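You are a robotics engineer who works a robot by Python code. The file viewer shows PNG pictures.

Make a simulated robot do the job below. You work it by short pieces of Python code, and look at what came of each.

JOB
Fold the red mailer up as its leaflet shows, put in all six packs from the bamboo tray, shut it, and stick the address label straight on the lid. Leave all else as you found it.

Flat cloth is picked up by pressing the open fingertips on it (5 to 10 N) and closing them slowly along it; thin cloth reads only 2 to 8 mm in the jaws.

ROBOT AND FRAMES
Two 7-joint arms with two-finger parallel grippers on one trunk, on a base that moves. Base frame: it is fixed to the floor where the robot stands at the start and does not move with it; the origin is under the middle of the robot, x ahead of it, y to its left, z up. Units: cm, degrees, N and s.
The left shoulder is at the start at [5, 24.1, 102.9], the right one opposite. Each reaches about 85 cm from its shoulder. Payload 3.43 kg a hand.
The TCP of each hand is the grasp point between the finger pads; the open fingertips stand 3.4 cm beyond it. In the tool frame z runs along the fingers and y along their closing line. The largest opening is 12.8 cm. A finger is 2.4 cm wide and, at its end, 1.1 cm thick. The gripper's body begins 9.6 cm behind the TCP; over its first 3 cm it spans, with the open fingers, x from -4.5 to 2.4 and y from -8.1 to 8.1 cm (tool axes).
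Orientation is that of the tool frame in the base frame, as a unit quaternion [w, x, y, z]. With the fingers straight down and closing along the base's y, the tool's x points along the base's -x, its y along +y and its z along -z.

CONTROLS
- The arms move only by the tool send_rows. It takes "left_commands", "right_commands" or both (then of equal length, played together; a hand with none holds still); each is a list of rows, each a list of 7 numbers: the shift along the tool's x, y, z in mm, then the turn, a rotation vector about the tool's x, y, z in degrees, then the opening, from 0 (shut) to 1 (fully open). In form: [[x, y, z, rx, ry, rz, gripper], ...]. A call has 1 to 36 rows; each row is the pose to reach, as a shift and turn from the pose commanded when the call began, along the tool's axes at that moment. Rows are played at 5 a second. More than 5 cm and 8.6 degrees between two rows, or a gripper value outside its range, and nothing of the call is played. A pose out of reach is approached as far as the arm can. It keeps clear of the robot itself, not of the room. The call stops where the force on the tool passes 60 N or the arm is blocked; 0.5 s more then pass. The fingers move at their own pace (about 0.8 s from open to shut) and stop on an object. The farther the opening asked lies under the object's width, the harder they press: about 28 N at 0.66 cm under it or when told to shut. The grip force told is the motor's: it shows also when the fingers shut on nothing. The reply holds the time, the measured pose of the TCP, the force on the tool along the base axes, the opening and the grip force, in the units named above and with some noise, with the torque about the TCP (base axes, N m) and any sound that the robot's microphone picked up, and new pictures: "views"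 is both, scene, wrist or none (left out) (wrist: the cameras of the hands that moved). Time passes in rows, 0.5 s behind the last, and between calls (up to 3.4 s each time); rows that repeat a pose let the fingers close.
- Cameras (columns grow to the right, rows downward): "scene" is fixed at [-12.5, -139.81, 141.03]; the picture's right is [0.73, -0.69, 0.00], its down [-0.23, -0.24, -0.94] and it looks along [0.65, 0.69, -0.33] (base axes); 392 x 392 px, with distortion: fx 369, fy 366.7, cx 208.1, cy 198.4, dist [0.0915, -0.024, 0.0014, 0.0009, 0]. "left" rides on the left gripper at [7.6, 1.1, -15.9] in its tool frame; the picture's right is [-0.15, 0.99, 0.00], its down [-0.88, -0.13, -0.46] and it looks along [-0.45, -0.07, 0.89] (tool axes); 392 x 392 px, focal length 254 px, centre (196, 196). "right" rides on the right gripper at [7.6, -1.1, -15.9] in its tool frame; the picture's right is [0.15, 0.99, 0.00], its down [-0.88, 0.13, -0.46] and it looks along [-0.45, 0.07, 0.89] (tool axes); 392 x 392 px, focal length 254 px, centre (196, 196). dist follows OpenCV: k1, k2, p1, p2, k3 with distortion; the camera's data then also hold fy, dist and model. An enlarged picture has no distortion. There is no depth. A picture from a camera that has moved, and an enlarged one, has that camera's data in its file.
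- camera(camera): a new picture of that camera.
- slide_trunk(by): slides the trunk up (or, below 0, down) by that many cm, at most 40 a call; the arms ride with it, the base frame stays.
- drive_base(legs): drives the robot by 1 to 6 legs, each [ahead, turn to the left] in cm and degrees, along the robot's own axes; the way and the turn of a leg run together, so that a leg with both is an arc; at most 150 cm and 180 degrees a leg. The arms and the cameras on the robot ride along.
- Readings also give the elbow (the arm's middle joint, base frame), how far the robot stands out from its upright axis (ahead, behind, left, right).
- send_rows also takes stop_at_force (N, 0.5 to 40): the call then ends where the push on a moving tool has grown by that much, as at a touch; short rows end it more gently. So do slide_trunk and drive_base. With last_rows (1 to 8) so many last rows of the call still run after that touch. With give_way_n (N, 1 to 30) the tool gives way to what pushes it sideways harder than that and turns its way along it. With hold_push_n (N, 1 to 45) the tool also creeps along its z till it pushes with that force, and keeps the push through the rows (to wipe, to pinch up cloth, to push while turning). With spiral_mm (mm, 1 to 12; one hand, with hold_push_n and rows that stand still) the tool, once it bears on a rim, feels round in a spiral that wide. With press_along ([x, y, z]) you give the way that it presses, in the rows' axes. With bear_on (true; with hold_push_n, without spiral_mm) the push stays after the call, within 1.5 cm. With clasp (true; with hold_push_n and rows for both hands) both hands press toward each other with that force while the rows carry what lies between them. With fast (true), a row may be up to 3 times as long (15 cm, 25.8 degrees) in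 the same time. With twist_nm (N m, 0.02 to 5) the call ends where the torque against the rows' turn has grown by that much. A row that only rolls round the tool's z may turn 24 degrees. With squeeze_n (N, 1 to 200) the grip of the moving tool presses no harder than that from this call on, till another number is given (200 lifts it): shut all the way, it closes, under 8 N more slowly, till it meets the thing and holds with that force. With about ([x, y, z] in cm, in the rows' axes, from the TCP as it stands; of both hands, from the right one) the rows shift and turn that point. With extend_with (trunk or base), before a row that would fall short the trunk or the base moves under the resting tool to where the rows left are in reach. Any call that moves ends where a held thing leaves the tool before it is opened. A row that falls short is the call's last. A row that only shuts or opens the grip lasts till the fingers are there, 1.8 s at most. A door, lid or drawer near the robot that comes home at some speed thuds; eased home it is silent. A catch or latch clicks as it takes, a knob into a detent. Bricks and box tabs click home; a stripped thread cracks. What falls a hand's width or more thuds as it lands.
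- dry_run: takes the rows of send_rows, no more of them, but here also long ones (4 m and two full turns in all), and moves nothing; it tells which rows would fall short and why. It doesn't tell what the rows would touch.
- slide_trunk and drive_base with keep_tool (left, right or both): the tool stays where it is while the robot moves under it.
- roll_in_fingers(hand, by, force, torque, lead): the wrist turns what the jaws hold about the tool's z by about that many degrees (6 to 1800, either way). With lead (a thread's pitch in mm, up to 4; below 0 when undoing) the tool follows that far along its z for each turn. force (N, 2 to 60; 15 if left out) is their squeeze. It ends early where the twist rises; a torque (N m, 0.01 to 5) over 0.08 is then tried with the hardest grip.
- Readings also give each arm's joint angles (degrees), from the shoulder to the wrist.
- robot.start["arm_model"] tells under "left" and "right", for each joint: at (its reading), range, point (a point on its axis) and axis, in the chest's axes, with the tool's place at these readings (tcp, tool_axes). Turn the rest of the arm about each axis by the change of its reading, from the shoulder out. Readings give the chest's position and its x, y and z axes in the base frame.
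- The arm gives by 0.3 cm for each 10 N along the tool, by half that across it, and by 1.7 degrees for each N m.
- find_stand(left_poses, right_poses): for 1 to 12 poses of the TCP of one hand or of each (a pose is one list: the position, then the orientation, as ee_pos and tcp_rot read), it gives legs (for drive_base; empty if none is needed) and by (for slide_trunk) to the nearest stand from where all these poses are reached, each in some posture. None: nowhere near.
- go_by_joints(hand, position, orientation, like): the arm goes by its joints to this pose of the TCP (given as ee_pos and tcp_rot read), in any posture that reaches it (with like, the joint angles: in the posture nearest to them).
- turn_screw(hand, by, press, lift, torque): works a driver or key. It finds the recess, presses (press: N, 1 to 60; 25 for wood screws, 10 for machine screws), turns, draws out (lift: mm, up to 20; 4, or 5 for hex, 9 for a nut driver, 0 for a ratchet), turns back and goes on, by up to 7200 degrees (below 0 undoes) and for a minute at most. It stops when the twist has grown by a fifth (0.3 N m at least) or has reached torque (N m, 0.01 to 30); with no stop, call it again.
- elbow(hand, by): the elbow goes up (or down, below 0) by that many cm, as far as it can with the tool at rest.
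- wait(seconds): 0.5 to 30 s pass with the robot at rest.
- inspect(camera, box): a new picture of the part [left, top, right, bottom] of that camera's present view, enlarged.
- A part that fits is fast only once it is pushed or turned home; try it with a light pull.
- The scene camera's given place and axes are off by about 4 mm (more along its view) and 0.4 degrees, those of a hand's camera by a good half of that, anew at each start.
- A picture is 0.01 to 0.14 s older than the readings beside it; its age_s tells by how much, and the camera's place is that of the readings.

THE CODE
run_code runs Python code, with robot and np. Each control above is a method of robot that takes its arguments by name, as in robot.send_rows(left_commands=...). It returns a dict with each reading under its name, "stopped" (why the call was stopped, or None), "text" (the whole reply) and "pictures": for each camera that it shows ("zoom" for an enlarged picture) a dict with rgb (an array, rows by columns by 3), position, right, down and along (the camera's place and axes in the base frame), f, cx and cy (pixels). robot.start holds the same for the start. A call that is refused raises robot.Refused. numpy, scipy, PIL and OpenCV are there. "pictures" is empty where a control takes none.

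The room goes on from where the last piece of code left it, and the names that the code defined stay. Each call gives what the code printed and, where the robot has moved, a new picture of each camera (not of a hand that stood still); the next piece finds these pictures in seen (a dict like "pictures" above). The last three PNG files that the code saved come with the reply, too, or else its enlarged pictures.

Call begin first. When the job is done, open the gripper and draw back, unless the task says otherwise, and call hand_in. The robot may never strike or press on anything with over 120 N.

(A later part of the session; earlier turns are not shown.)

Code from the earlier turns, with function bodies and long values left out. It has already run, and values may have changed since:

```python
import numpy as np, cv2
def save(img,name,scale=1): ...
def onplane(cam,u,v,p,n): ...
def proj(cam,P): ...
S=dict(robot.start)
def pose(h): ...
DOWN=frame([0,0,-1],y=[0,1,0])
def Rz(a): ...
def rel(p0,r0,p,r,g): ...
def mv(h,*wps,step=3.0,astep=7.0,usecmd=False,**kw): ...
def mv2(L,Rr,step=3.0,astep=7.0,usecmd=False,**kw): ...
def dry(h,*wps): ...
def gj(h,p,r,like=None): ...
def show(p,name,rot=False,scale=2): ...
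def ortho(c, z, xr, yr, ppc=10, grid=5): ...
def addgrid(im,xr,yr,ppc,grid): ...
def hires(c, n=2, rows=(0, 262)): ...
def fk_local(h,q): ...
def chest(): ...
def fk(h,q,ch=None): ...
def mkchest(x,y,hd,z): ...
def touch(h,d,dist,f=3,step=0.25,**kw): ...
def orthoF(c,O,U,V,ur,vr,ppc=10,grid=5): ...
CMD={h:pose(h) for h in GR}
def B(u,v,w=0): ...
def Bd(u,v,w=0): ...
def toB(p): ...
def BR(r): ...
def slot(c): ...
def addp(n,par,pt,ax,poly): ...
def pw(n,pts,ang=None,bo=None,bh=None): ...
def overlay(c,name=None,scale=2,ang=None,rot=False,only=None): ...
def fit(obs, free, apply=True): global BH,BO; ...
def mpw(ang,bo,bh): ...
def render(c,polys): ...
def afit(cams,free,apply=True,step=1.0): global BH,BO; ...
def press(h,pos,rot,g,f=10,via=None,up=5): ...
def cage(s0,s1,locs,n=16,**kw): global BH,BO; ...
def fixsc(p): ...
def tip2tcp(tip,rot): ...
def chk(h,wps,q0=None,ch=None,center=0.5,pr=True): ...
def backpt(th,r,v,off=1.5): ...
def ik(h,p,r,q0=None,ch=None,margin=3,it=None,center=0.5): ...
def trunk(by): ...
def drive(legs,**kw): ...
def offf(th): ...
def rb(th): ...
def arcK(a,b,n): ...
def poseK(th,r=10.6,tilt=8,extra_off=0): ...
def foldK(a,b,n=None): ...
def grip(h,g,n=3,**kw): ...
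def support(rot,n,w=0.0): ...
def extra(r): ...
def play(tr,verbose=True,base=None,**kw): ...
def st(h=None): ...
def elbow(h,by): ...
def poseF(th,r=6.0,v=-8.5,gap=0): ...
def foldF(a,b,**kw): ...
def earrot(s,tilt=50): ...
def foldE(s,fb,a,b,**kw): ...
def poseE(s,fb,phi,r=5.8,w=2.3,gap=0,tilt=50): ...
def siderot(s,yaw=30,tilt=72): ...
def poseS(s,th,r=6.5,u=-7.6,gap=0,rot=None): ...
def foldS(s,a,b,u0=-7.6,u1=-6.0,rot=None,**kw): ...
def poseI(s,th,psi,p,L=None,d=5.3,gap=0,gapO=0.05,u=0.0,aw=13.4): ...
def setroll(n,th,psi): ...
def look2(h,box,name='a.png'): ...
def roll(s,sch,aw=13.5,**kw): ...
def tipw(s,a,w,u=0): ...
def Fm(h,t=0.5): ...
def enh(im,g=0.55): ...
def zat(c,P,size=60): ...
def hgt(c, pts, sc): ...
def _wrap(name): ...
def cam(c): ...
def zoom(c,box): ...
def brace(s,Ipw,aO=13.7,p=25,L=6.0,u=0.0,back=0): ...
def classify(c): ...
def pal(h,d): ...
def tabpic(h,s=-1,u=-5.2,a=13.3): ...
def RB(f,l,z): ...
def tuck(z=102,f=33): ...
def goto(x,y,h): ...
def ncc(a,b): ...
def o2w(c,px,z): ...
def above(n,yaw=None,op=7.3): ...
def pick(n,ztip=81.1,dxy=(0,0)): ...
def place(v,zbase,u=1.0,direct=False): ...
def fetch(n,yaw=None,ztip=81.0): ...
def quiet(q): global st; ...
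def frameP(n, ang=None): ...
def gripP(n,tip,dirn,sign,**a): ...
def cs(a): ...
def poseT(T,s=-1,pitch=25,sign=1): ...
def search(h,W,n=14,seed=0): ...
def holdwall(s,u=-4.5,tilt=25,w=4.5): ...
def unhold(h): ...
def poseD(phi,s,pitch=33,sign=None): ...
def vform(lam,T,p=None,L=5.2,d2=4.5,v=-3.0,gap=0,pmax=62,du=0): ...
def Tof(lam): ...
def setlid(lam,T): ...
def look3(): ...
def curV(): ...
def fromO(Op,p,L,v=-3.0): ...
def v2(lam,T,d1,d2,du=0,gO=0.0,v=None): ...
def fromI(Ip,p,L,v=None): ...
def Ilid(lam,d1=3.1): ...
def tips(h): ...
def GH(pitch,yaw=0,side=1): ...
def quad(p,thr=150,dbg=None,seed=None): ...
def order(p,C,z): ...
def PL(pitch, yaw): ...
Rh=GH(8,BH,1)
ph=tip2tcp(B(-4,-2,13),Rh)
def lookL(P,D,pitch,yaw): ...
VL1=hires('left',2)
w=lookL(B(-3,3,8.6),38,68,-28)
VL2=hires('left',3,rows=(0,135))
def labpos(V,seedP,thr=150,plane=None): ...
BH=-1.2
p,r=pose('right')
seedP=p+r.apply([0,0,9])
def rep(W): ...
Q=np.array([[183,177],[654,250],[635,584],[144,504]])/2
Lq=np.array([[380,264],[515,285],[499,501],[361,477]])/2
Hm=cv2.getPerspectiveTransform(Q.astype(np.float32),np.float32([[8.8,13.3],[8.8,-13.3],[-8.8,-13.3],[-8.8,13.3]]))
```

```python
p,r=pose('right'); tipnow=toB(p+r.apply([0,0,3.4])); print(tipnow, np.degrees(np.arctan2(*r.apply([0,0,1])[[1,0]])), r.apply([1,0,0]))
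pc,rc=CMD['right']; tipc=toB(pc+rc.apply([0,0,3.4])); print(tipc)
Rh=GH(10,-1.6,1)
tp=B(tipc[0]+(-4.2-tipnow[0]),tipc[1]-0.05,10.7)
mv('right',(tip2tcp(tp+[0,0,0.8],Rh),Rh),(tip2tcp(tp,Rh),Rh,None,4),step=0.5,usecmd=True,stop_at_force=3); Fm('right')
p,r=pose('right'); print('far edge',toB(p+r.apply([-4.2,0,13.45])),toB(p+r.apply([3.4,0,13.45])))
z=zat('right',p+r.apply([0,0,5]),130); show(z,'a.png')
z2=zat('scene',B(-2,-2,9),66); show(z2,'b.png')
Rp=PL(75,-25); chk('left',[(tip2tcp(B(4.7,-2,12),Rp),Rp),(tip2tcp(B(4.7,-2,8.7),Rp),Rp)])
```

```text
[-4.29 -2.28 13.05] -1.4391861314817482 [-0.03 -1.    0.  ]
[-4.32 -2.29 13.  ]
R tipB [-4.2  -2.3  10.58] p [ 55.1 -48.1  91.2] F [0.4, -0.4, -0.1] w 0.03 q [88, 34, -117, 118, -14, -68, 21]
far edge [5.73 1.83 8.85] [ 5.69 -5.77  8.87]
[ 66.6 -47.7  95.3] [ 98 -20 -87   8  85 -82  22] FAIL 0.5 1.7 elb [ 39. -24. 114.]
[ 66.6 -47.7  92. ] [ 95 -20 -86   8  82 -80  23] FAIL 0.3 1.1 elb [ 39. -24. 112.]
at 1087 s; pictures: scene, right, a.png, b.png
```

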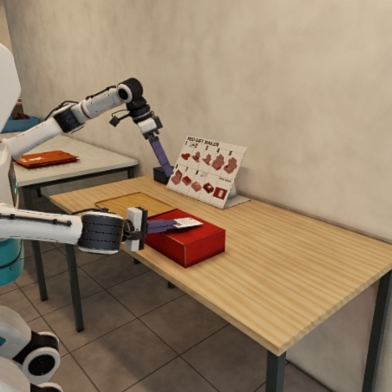

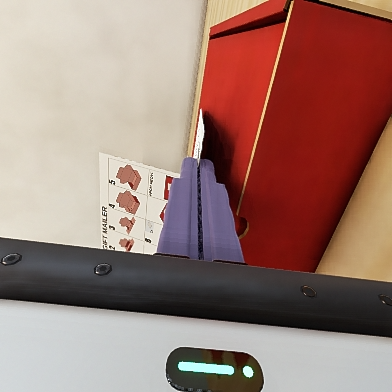

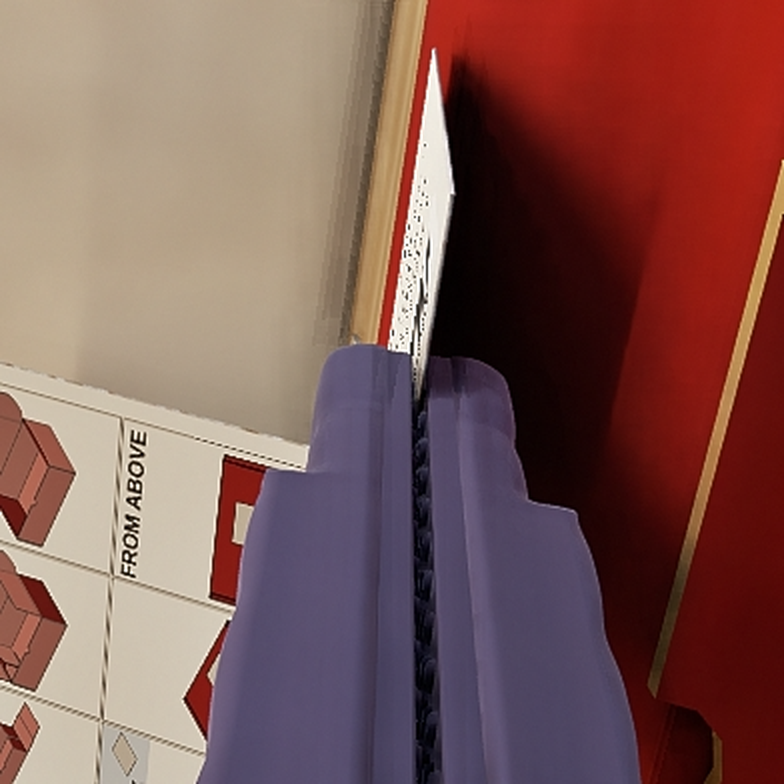

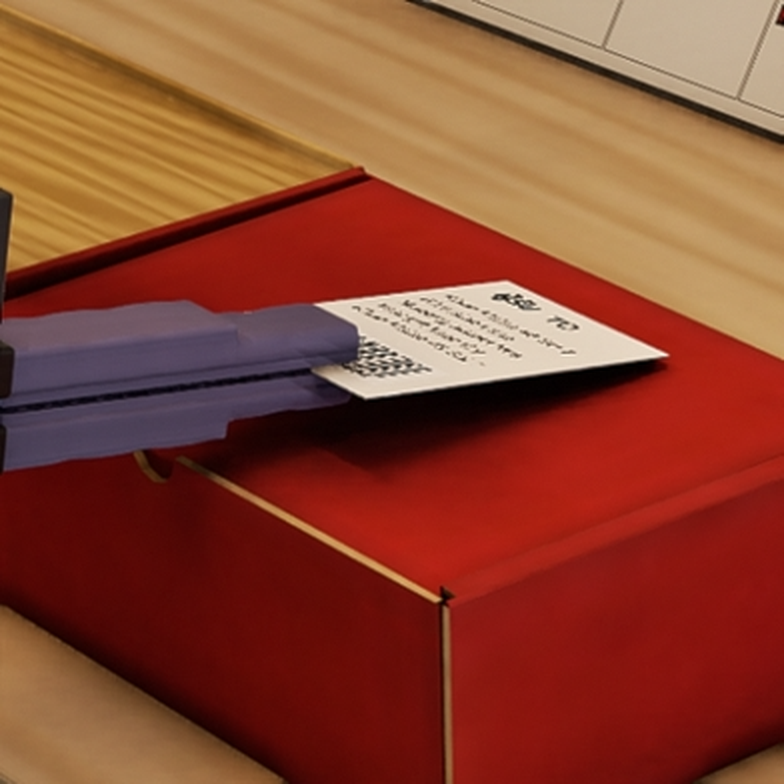

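```python
VL3=hires('left',3,rows=(0,135)); p,r=pose('right')
rep(labpos(VL3,p+r.apply([0,0,9])))
save(orthoF(VL3,B(0,0,8.7),Bd(1,0,0),Bd(0,1,0),(-12,12),(-16,16),ppc=24,grid=2),'a.png')
for pit,yaw in((62,-40),(66,-40),(66,-50)):
    Rp=PL(pit,yaw); chk('left',[(tip2tcp(B(5.2,-2.5,13),Rp),Rp),(tip2tcp(B(5.2,-2.5,9.2),Rp),Rp)])
```

```text
[[-5.38  1.84 10.79]
 [-5.39 -5.77 10.81]
 [ 5.83  1.87  8.83]
 [ 5.83 -5.77  8.85]]
centre [ 0.22 -1.96  9.82] yaw [ 0.15 -0.01 -0.08 -0.02] size [7.6, 7.63, 11.39, 11.39]
[ 66.6 -47.6  96. ] [ 98   2 -89  51  82 -71  29] OK elb [ 45. -14. 114.]
[ 66.6 -47.6  92.2] [ 94   3 -90  52  79 -68  31] OK elb [ 45. -13. 112.]
[ 66.8 -47.7  96.1] [ 98  -3 -89  40  85 -75  23] OK elb [ 44. -16. 114.]
[ 66.8 -47.7  92.3] [ 94  -1 -89  43  82 -72  25] OK elb [ 44. -16. 112.]
[ 67.  -47.5  96.1] [ 97  -1 -86  39  88 -74  10] OK elb [ 44. -15. 114.]
[ 67.  -47.5  92.3] [ 93   0 -87  42  85 -71  12] OK elb [ 45. -15. 111.]
at 1087 s; pictures: a.png
```

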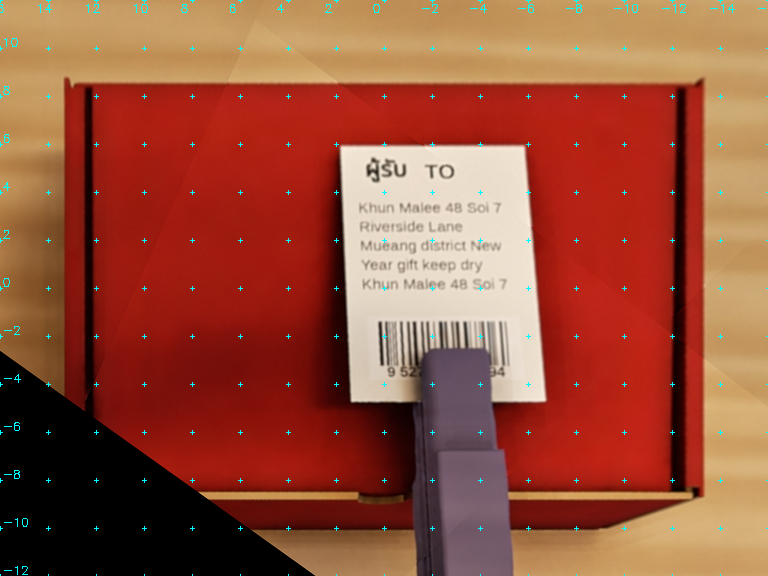

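```python
pc,rc=CMD['right']
mv('right',(pc+Bd(-0.12,0,-0.25),rc,None,3),usecmd=True,stop_at_force=3)
Rp=PL(66,-40); pin=B(5.3,-2.7,9.4)
mv('left',(tip2tcp(pin+[0,0,9],Rp),Rp,0.0),(tip2tcp(pin+[0,0,1.5],Rp),Rp,0.0),step=1.5); Fm('left')
p,r=pose('right'); print('far edge',toB(p+r.apply([-4.2,0,13.45])),toB(p+r.apply([3.4,0,13.45])))
z=zat('right',p+r.apply([0,0,5]),130); show(z,'a.png')
z2=zat('scene',B(-1,-2,9),66); show(z2,'b.png')
```

```text
R tipB [-4.31 -2.38 10.4 ] p [ 55.  -48.2  91. ] F [0.8, -0.3, -0.2] w 0.03 q [87, 34, -117, 118, -15, -68, 21]
L tipB [ 5.37 -2.66 10.79] p [ 67.  -47.9  93.9] F [-0.4, -0.9, -0.4] w 0.0 q [96, -3, -90, 40, 84, -72, 24]
far edge [5.61 1.76 8.67] [ 5.57 -5.84  8.69]
at 1092 s; pictures: scene, left, a.png, b.png
```

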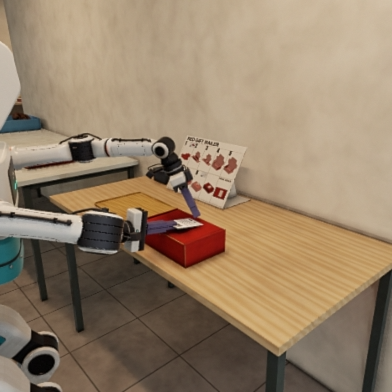

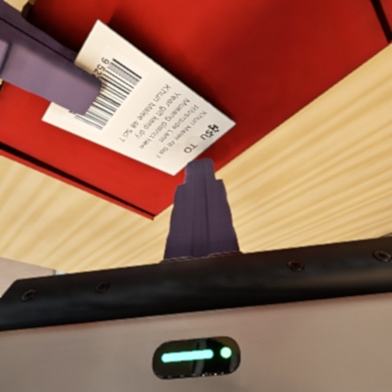

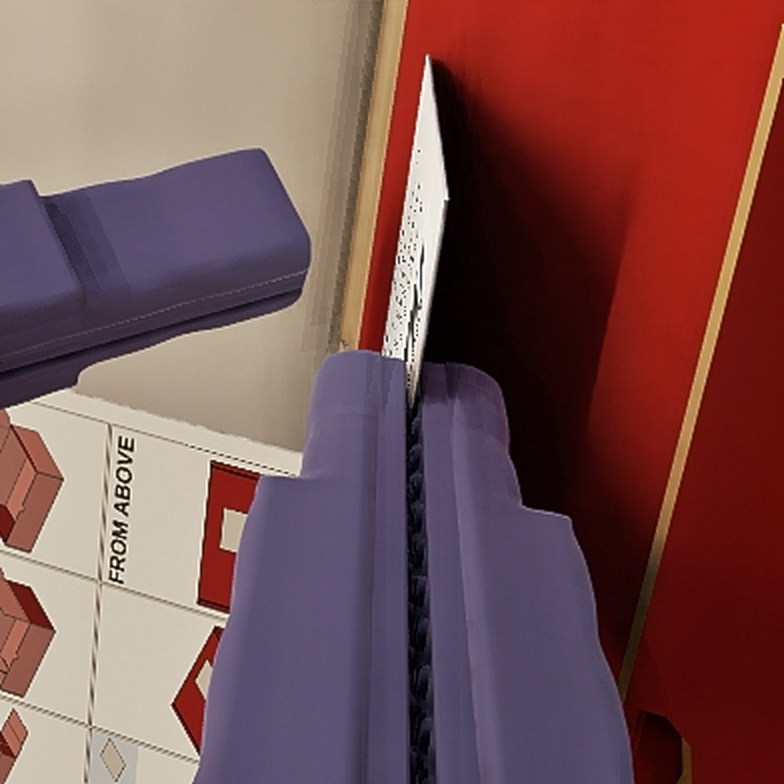

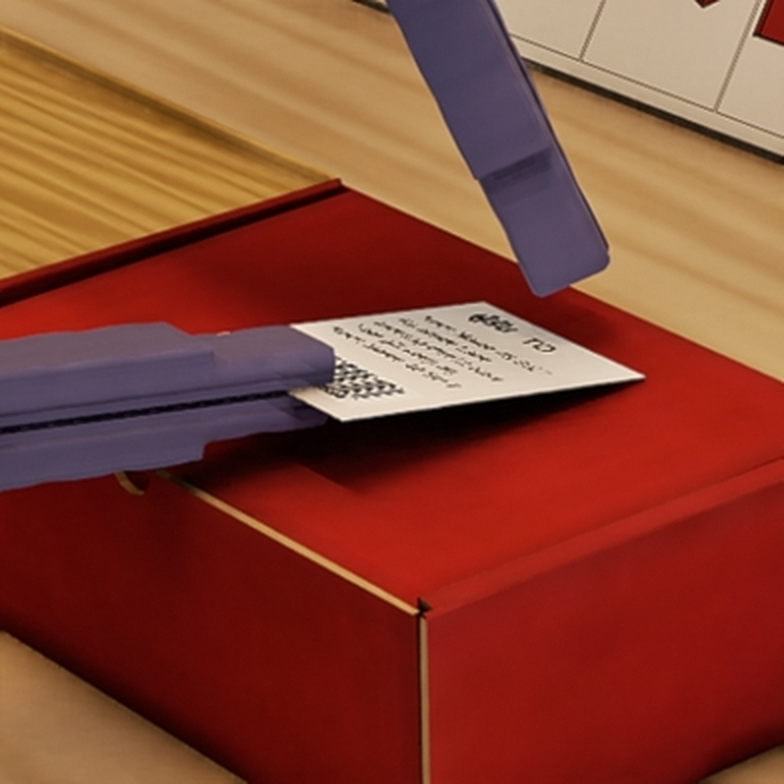

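```python
p,r=pose('left'); mv('left',(p+Bd(-0.15,0,-0.7),r),step=0.4,stop_at_force=2)
touch('left',[0,0,-1],1.6,1.5,0.12)
mv('left',(None,None,None,5),hold_push_n=3,press_along=pal('left',[0,0,-1]),bear_on=True)
Fm('left'); print(S['left_mean force'],S['right_mean force'],S['right_width'],S['right_finger_force'])
p,r=pose('right')
z=zat('right',p+r.apply([0,0,5]),130); show(z,'a.png')
z2=zat('scene',B(-1,-2,9),66); show(z2,'b.png')
```

```text
L tipB [ 5.23 -2.65 10.16] p [ 66.8 -47.9  93.3] F [-0.7, -0.1, 0.6] w 0.0 q [95, -2, -90, 42, 84, -72, 25]
STOPPED stopped in row 11 (left hand): the force on the tool changed by as much as was asked; the commanded pose now l
L tipB [ 5.36 -2.69  9.36] p [ 67.  -47.9  92.5] F [0.6, 0.7, 0.8] w 0.0 q [94, -2, -90, 42, 83, -71, 24]
L tipB [ 5.35 -2.7   9.33] p [ 66.9 -47.9  92.4] F [-1.0, 0.2, 3.0] w 0.0 q [94, -2, -90, 42, 83, -71, 25]
[-0.04, 0.81, 3.33] [0.43, 0.05, -0.83] 0.03 0.8
at 1097 s; pictures: scene, left, a.png, b.png
```

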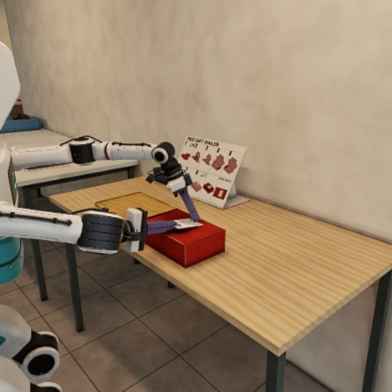

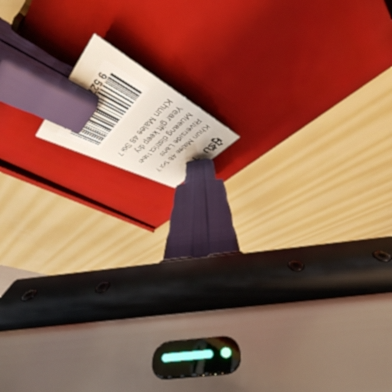

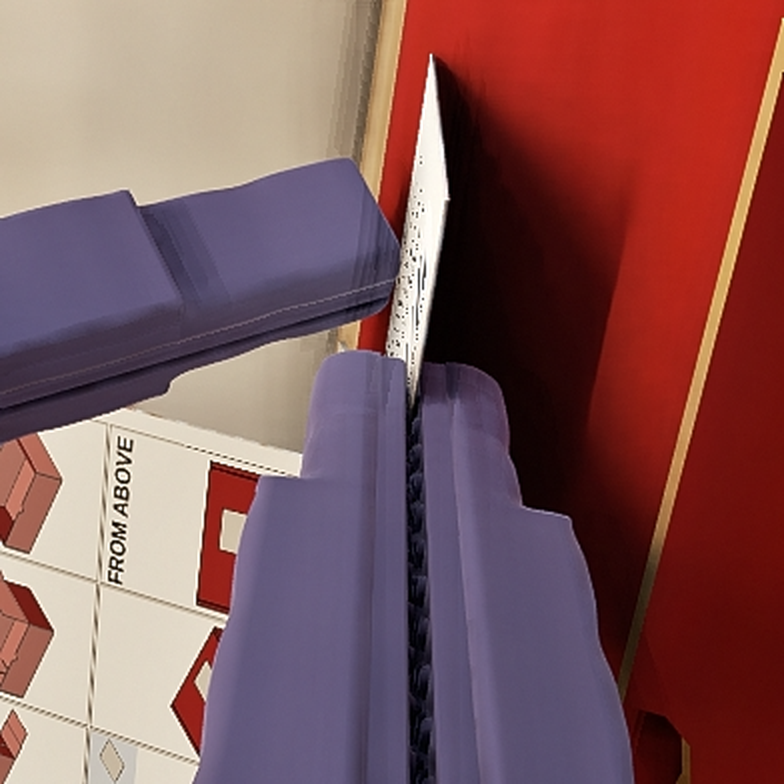

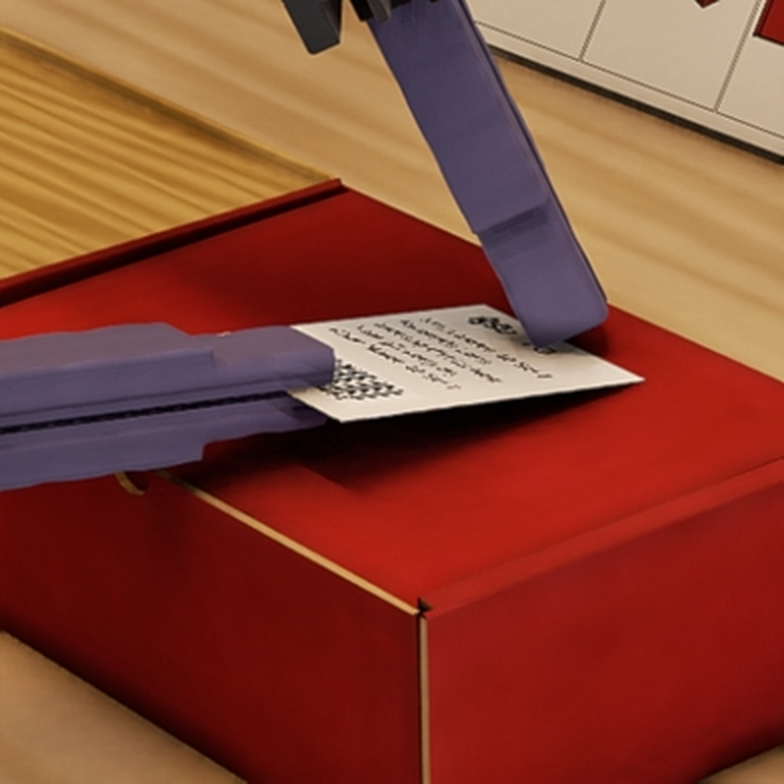

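```python
grip('right',0.06,6); Fm('right'); print(S['right_width'],S['left_mean force'],S['right_mean force'])
z2=zat('scene',B(-1,-2,9),66); show(z2,'a.png')
pc,rc=CMD['right']
mv('right',(pc+Bd(-1.0,0,0),rc),step=0.15,usecmd=True); Fm('right'); print(S['right_width'],S['left_mean force'],S['right_mean force'])
z2=zat('scene',B(-1,-2,9),66); show(z2,'b.png')
```

```text
R tipB [-4.34 -2.37 10.41] p [ 55.  -48.2  91. ] F [-0.1, -0.2, 0.1] w 0.71 q [86, 34, -117, 118, -15, -68, 22]
0.71 [-0.05, 0.28, 3.02] [0.14, 0.24, 0.01]
R tipB [-5.33 -2.17 10.29] p [ 54.  -48.   90.9] F [0.4, 0.4, -0.5] w 0.71 q [86, 35, -117, 120, -16, -69, 21]
0.71 [0.26, 0.4, 2.74] [-0.47, 0.27, -0.39]
at 1102 s; pictures: scene, right, a.png, b.png
```

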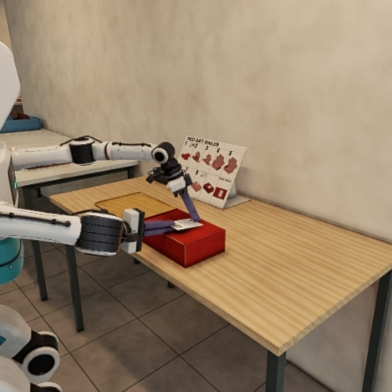

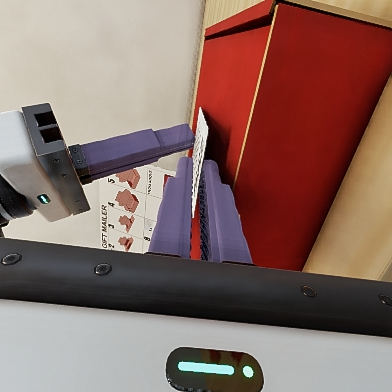

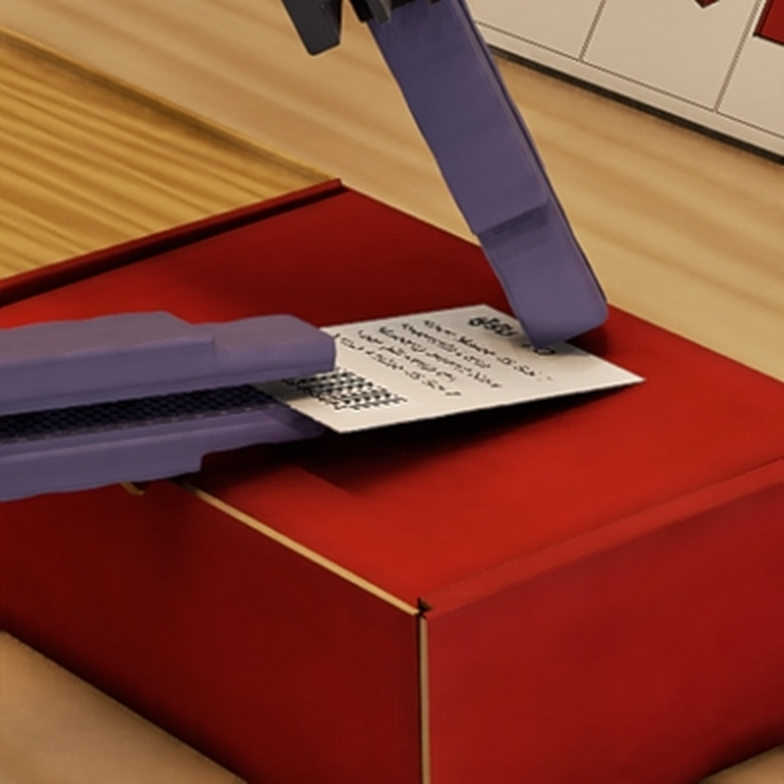

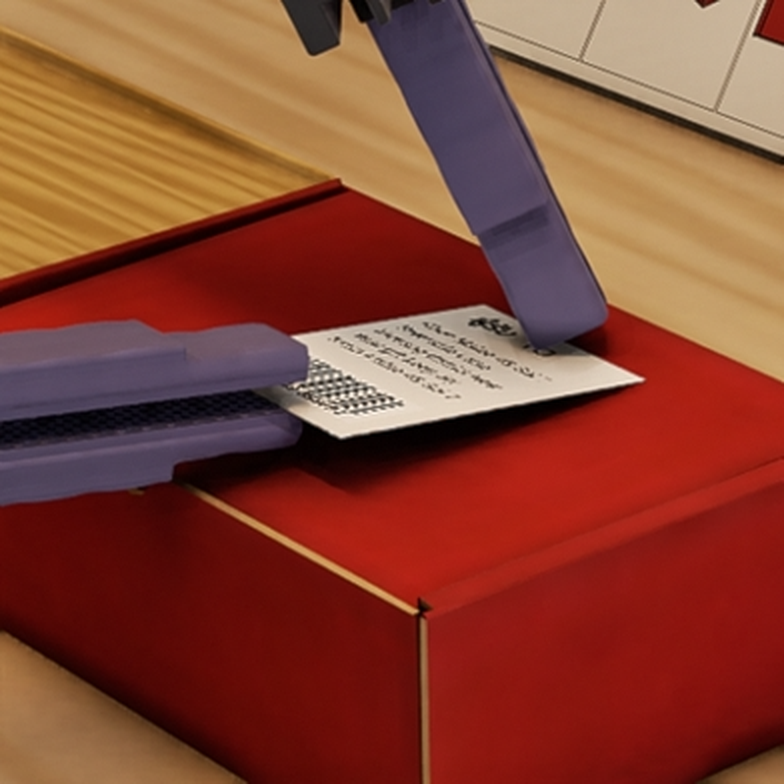

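```python
pc,rc=CMD['right']
mv('right',(pc+Bd(-1.6,0,0),rc),step=0.15,usecmd=True); Fm('right',1); print(S['right_width'],S['left_mean force'],S['right_mean force'])
z2=zat('scene',B(-1,-2,9),66); show(z2,'a.png')
VL4=hires('left',2,rows=(0,100))
save(orthoF(VL4,B(0,0,8.5),Bd(1,0,0),Bd(0,1,0),(-12,12),(-16,16),ppc=24,grid=2),'b.png')
```

```text
R tipB [-6.98 -2.41 10.21] p [ 52.3 -48.2  90.8] F [-0.6, 0.0, -0.2] w 0.71 q [86, 36, -118, 123, -17, -71, 21]
0.71 [0.33, -0.37, 2.61] [0.13, 0.01, -0.1]
at 1106 s; pictures: scene, right, a.png, b.png
```

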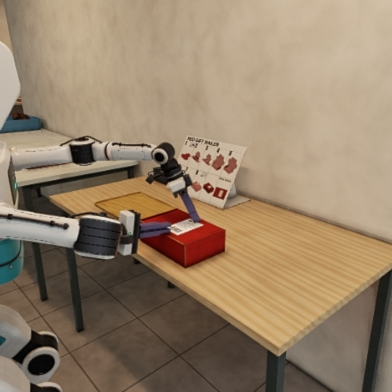

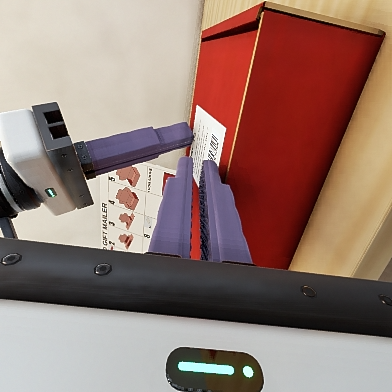

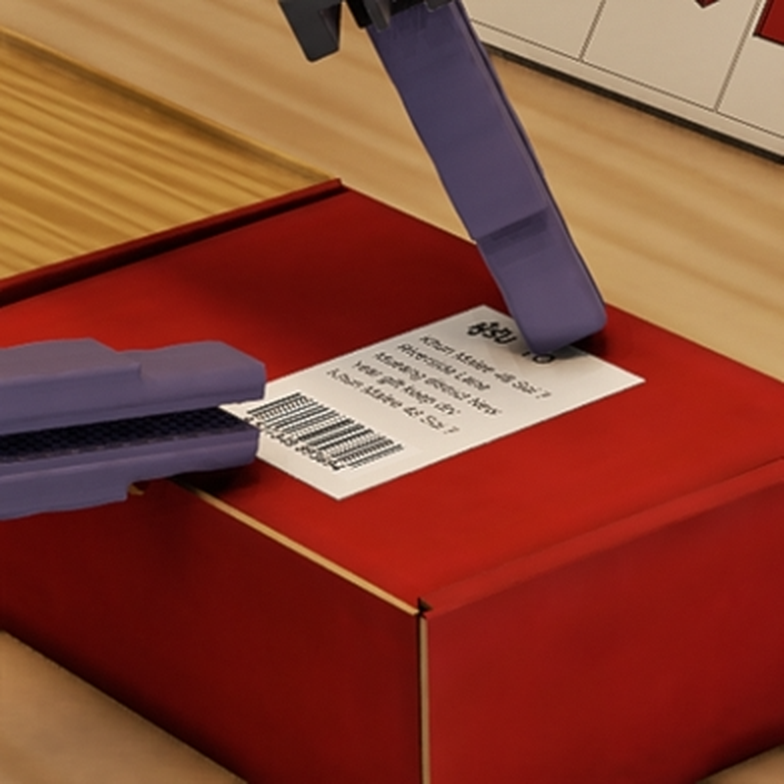

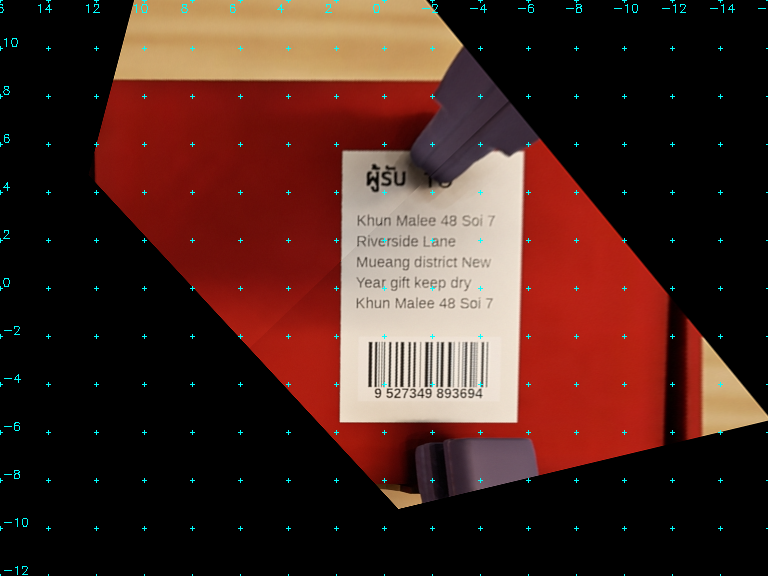

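```python
pc,rc=CMD['right']
mv('right',(pc+Bd(-0.5,0,1.5),rc),(pc+Bd(-4,-8,9),GH(20,-10,1)),step=1.2,usecmd=True)
mv('left',(None,None,None,8),hold_push_n=8,press_along=pal('left',[0,0,-1])); print(Fm('left',1))
def lpress(u,v,f=8,n=8):
    p,r=pose('left'); t=tip2tcp(B(u+0.85,v-0.7,9.1),Rp)
    mv('left',([p[0],p[1],t[2]+1.6],Rp),(t+[0,0,1.6],Rp),(t+[0,0,0.5],Rp),step=1.2,verbose=False)
    touch('left',[0,0,-1],1.5,2,0.15,verbose=False)
    mv('left',(None,None,None,n),hold_push_n=f,press_along=pal('left',[0,0,-1])); print(Fm('left',1))
lpress(0,-2,10)
z2=zat('scene',B(-1,-2,9),66); show(z2,'a.png')
```

```text
R tipB [-11.18 -10.78  18.75] p [ 48.2 -56.   99.9] F [0.0, 0.6, -0.4] w 0.71 q [106, 53, -112, 136, 17, -69, 7]
L tipB [ 5.29 -2.63  9.05] p [ 66.9 -47.8  92.2] F [0.1, -0.3, 7.5] w 0.0 q [94, -2, -90, 43, 82, -71, 25]
[0.5 0.  6.4]
L tipB [ 0.75 -2.83  9.21] p [ 62.3 -48.   92.3] F [0.1, 0.6, -0.2] w 0.0 q [94, 3, -90, 59, 79, -73, 37]
STOPPED stopped in row 4 (left hand): the force on the tool changed by as much as was asked; the commanded pose now li
L tipB [ 0.77 -2.76  8.9 ] p [ 62.4 -47.9  92. ] F [-1.0, -0.1, -0.6] w 0.0 q [94, 3, -90, 59, 79, -73, 37]
L tipB [ 0.77 -2.76  8.86] p [ 62.3 -47.9  92. ] F [-0.9, 0.9, 9.9] w 0.0 q [94, 4, -90, 60, 78, -73, 37]
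[-1.   1.2  9.9]
at 1117 s; pictures: scene, right, left, a.png
```

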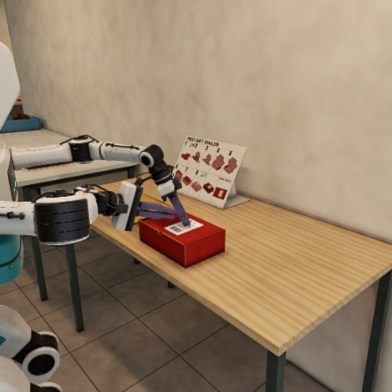

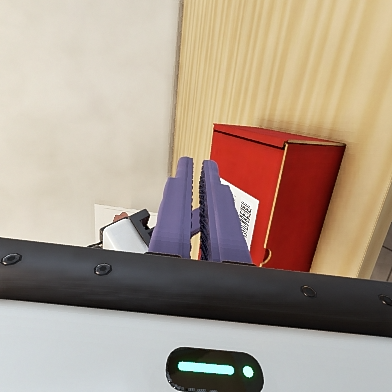

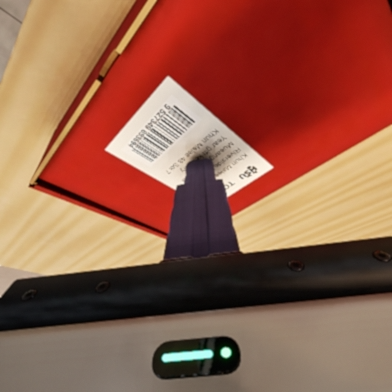

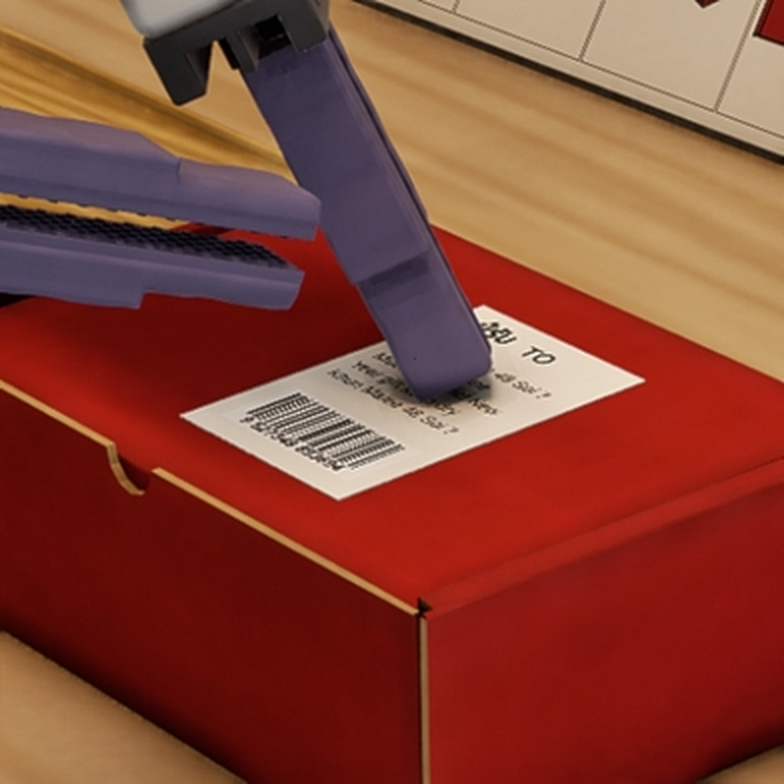

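```python
hh=S['robot x, y, heading'][2]
wps=[(RB(48,-24,104),GH(45,hh,1)),(RB(38,-25,103),GH(85,hh,1))]
dry('right',*wps); mv('right',*[(a,b,None) for a,b in wps],step=2.5)
for u,v in((-4,0.2),(-4,-4.2),(4,-4.2),(4,0.2)): lpress(u,v,7,6)
z2=zat('scene',B(-1,-2,9),66); show(z2,'a.png')
```

```text
every row is in reach
R tipB [-31.02 -15.02  19.44] p [ 31.1 -60.3 102.8] F [-0.1, 0.5, -0.5] w 0.71 q [128, 58, -103, 118, 112, -96, -32]
L tipB [-3.14 -0.43  8.96] p [ 58.5 -45.5  92.1] F [0.1, -0.3, -0.2] w 0.0 q [94, 10, -89, 75, 77, -76, 46]
STOPPED stopped in row 3 (left hand): the force on the tool changed by as much as was asked; the commanded pose now li
L tipB [-3.03 -0.45  8.72] p [ 58.6 -45.5  91.8] F [0.2, 0.4, 0.9] w 0.0 q [94, 10, -89, 75, 77, -76, 46]
L tipB [-2.99 -0.5   8.69] p [ 58.7 -45.6  91.8] F [-1.1, 0.1, 6.7] w 0.0 q [94, 10, -89, 75, 76, -76, 46]
[-0.3  1.1  6. ]
L tipB [-3.44 -4.92  9.25] p [ 58.1 -50.   92.4] F [-0.9, 0.3, 0.5] w 0.0 q [93, 2, -88, 64, 76, -76, 44]
STOPPED stopped in row 5 (left hand): the force on the tool changed by as much as was asked; the commanded pose now li
L tipB [-3.1  -4.9   8.82] p [ 58.5 -49.9  91.9] F [-0.5, -0.2, 0.3] w 0.0 q [93, 2, -88, 64, 76, -75, 43]
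L tipB [-3.1  -4.89  8.79] p [ 58.4 -49.9  91.9] F [0.9, 0.7, 6.8] w 0.0 q [92, 2, -88, 64, 75, -75, 44]
[0.2 0.5 6. ]
L tipB [ 4.67 -4.89  9.21] p [ 66.2 -50.1  92.3] F [-0.5, -0.5, 0.8] w 0.0 q [92, -8, -84, 35, 77, -73, 22]
STOPPED stopped in row 3 (left hand): the force on the tool changed by as much as was asked; the commanded pose now li
L tipB [ 4.65 -4.94  9.02] p [ 66.2 -50.2  92.1] F [-1.5, -0.5, 0.4] w 0.0 q [92, -8, -84, 35, 77, -73, 22]
L tipB [ 4.64 -4.93  8.98] p [ 66.2 -50.1  92.1] F [0.7, -0.3, 6.1] w 0.0 q [92, -7, -84, 36, 77, -72, 23]
[-0.3  1.5  7.5]
L tipB [ 4.84 -0.48  9.26] p [ 66.5 -45.7  92.4] F [0.1, -0.6, -0.3] w 0.0 q [91, 4, -83, 51, 75, -75, 28]
STOPPED stopped in row 3 (left hand): the force on the tool changed by as much as was asked; the commanded pose now li
L tipB [ 4.68 -0.55  9.04] p [ 66.3 -45.8  92.2] F [-0.6, 0.2, 0.1] w 0.0 q [90, 4, -83, 51, 75, -75, 28]
L tipB [ 4.7  -0.54  9.01] p [ 66.3 -45.8  92.1] F [0.4, 1.4, 6.1] w 0.0 q [90, 4, -83, 52, 75, -75, 28]
[-0.8  1.5  6. ]
at 1143 s; pictures: scene, right, left, a.png
```

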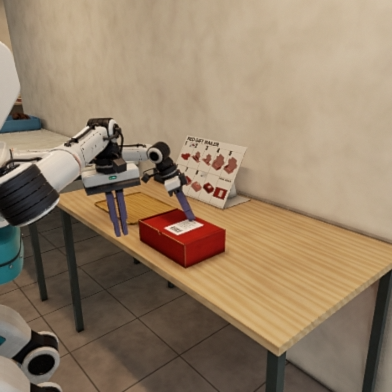

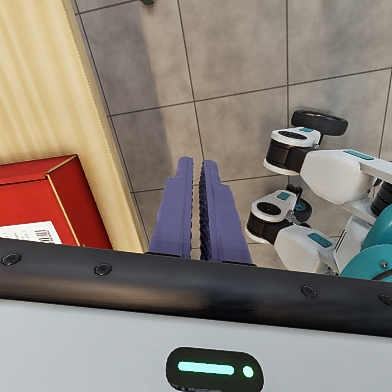

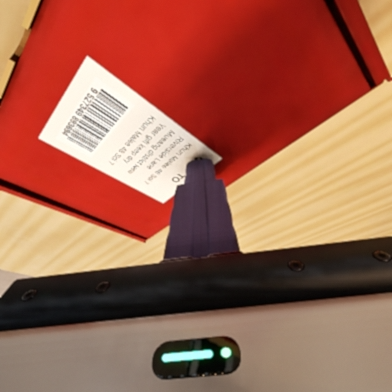

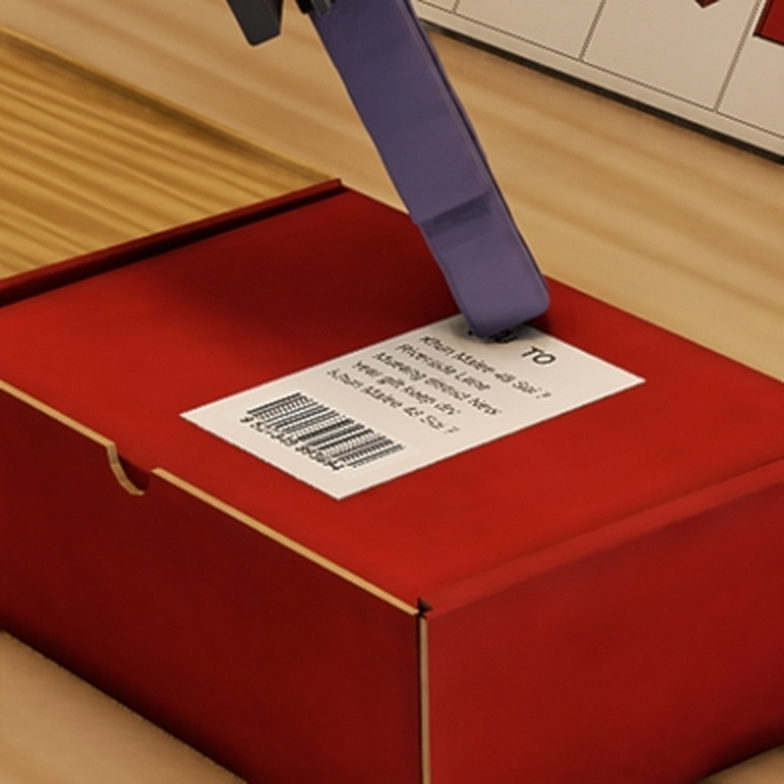

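```python
za=zat('scene',B(-1,-2,9),66)
mv('left',(None,None,None,8),hold_push_n=2,press_along=pal('left',[0,0,-1]))
p,r=pose('left')
mv('left',(p+Bd(-0.8,-0.7,0),r),step=0.12,hold_push_n=2,press_along=pal('left',[0,0,-1])); Fm('left'); print(S['left_mean force'])
p,r=pose('left'); mv('left',(p+[0,0,3],r),step=1)
zb=zat('scene',B(-1,-2,9),66); show(zb,'a.png')
print(quad(za,140).round(1)); print(quad(zb,140).round(1))
```

```text
L tipB [ 4.7  -0.54  9.04] p [ 66.3 -45.8  92.2] F [0.3, -0.9, 2.3] w 0.0 q [90, 4, -83, 51, 75, -75, 28]
L tipB [ 4.03 -1.21  9.  ] p [ 65.6 -46.4  92.1] F [0.9, 0.7, 2.6] w 0.0 q [90, 3, -83, 52, 75, -75, 29]
[0.48, 0.49, 2.46]
L tipB [ 4.03 -1.25 12.03] p [ 65.7 -46.4  95.1] F [0.2, -0.5, 0.3] w 0.0 q [93, 3, -81, 51, 76, -78, 28]
[[331.5 187. ]
 [169.2 249.5]
 [ 89.5 207.5]
 [203.6 167. ]]
[[323.1 190. ]
 [169.1 249.9]
 [ 89.5 207.7]
 [241.7 152.9]]
at 1149 s; pictures: scene, left, a.png
```

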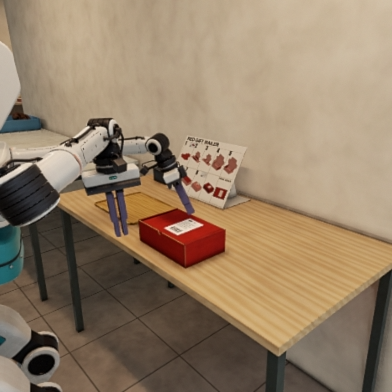

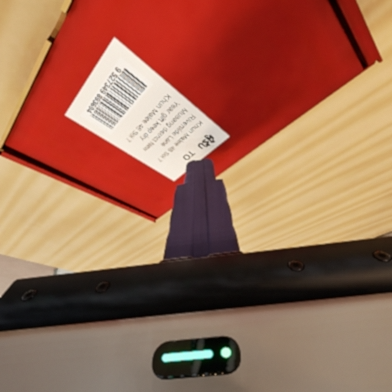

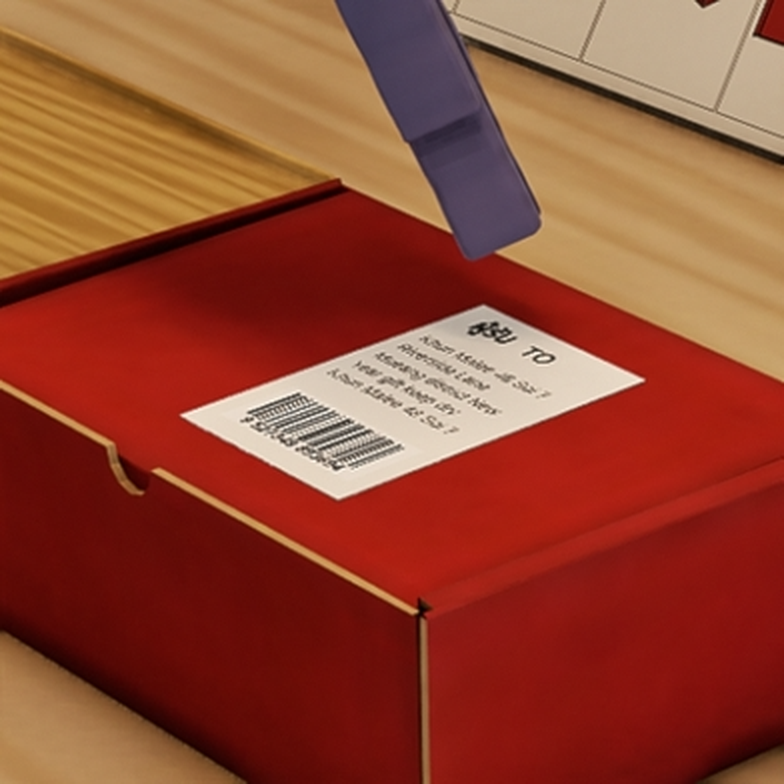

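```python
p,r=pose('left')
w=lookL(B(-3,3.5,8.6),40,70,-22)
mv('left',(p+[-2,1,8],r),(w[0],w[1],1.0),step=2); grip('right',1.0,5); Fm('left',2)
VL5=hires('left',3,rows=(0,135))
nl=Bd(-0.03,0,1); P0=B(0,0,8.42)
rep(labpos(VL5,B(0,-2,8.4),plane=(P0,nl)))
save(orthoF(VL5,P0,Bd(1,0,0.03),Bd(0,1,0),(-12,12),(-16,16),ppc=24,grid=2),'a.png')
z2=zat('scene',B(0,0,5),100); show(z2,'b.png')
```

```text
L tipB [-3.3   2.64 30.53] p [ 58.4 -42.9 113.7] F [0.2, -0.5, 0.2] w 12.8 q [114, 0, -76, 50, 84, -102, 48]
R tipB [-30.96 -14.89  19.56] p [ 31.2 -60.2 103. ] F [-0.4, 0.1, 0.8] w 12.81 q [128, 58, -103, 118, 113, -96, -31]
[[-5.73  2.02  8.25]
 [-5.75 -5.56  8.25]
 [ 5.63  2.01  8.59]
 [ 5.6  -5.58  8.59]]
centre [-0.06 -1.78  8.42] yaw [-0.06 -0.12 -0.18 -0.23] size [7.58, 7.59, 11.36, 11.35]
at 1156 s; pictures: scene, right, left, a.png, b.png
```

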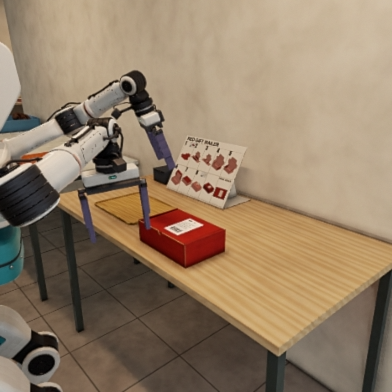

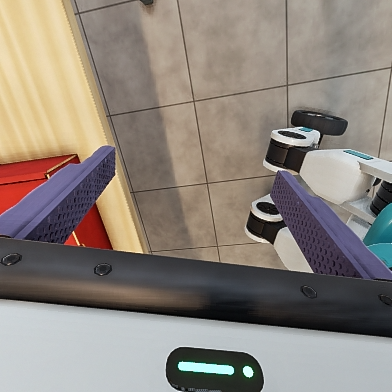

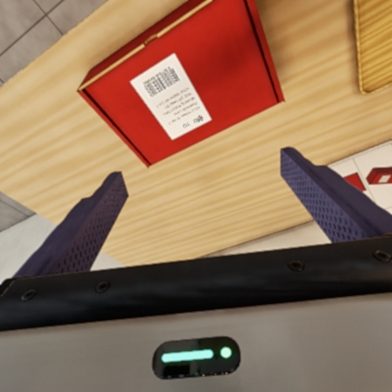

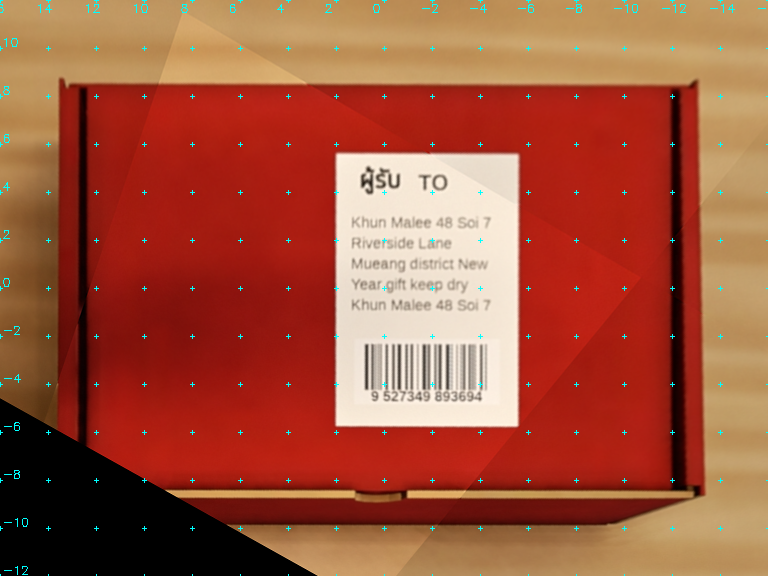

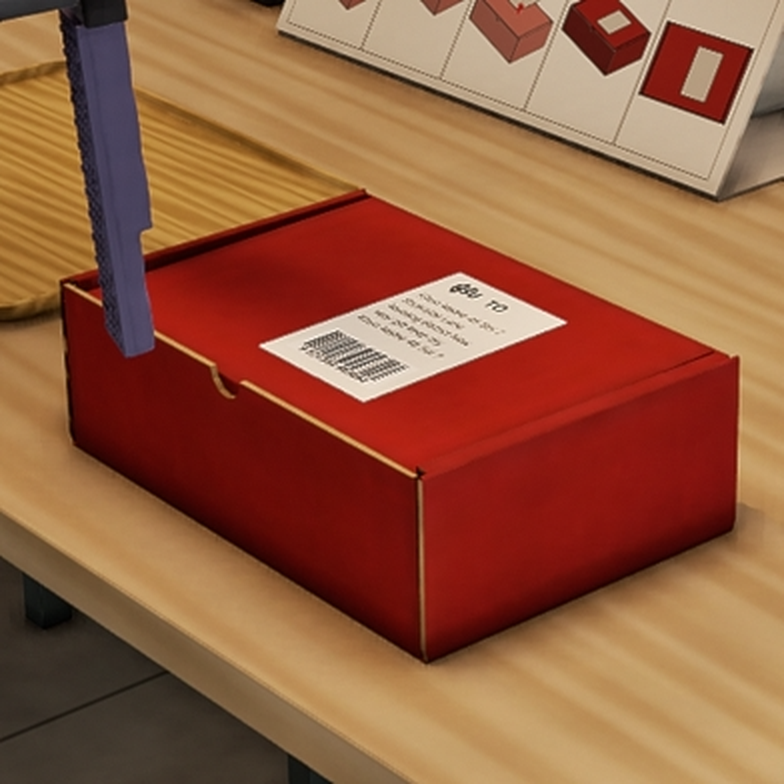

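```python
hh=S['robot x, y, heading'][2]
mv('left',(RB(44,18,110),PL(78,hh)),(RB(35,22,104),Rz(hh)*DOWN),step=2.5)
drive([[-18,0]]); print(Fm('left',8))
sc=cam('scene'); s0=robot.start['pictures']['scene']['rgb']
box=(slice(120,290),slice(40,300))
save(np.vstack([s0[box],sc['rgb'][box]]),'a.png',3)
z2=zat('scene',B(0,0,5),100); show(z2,'b.png')
```

```text
L tipB [-19.72  30.52  20.54] p [ 43.6 -15.1 103.9] F [0.6, 0.1, 0.2] w 12.8 q [116, 54, -85, 119, 116, -104, 69]
 [-13.37, -17.81, -19.7] [-13.55, -18.23, 110.31]
[ 0.6 -0.6 -0.5]
at 1169 s; pictures: scene, right, left, a.png, b.png
```

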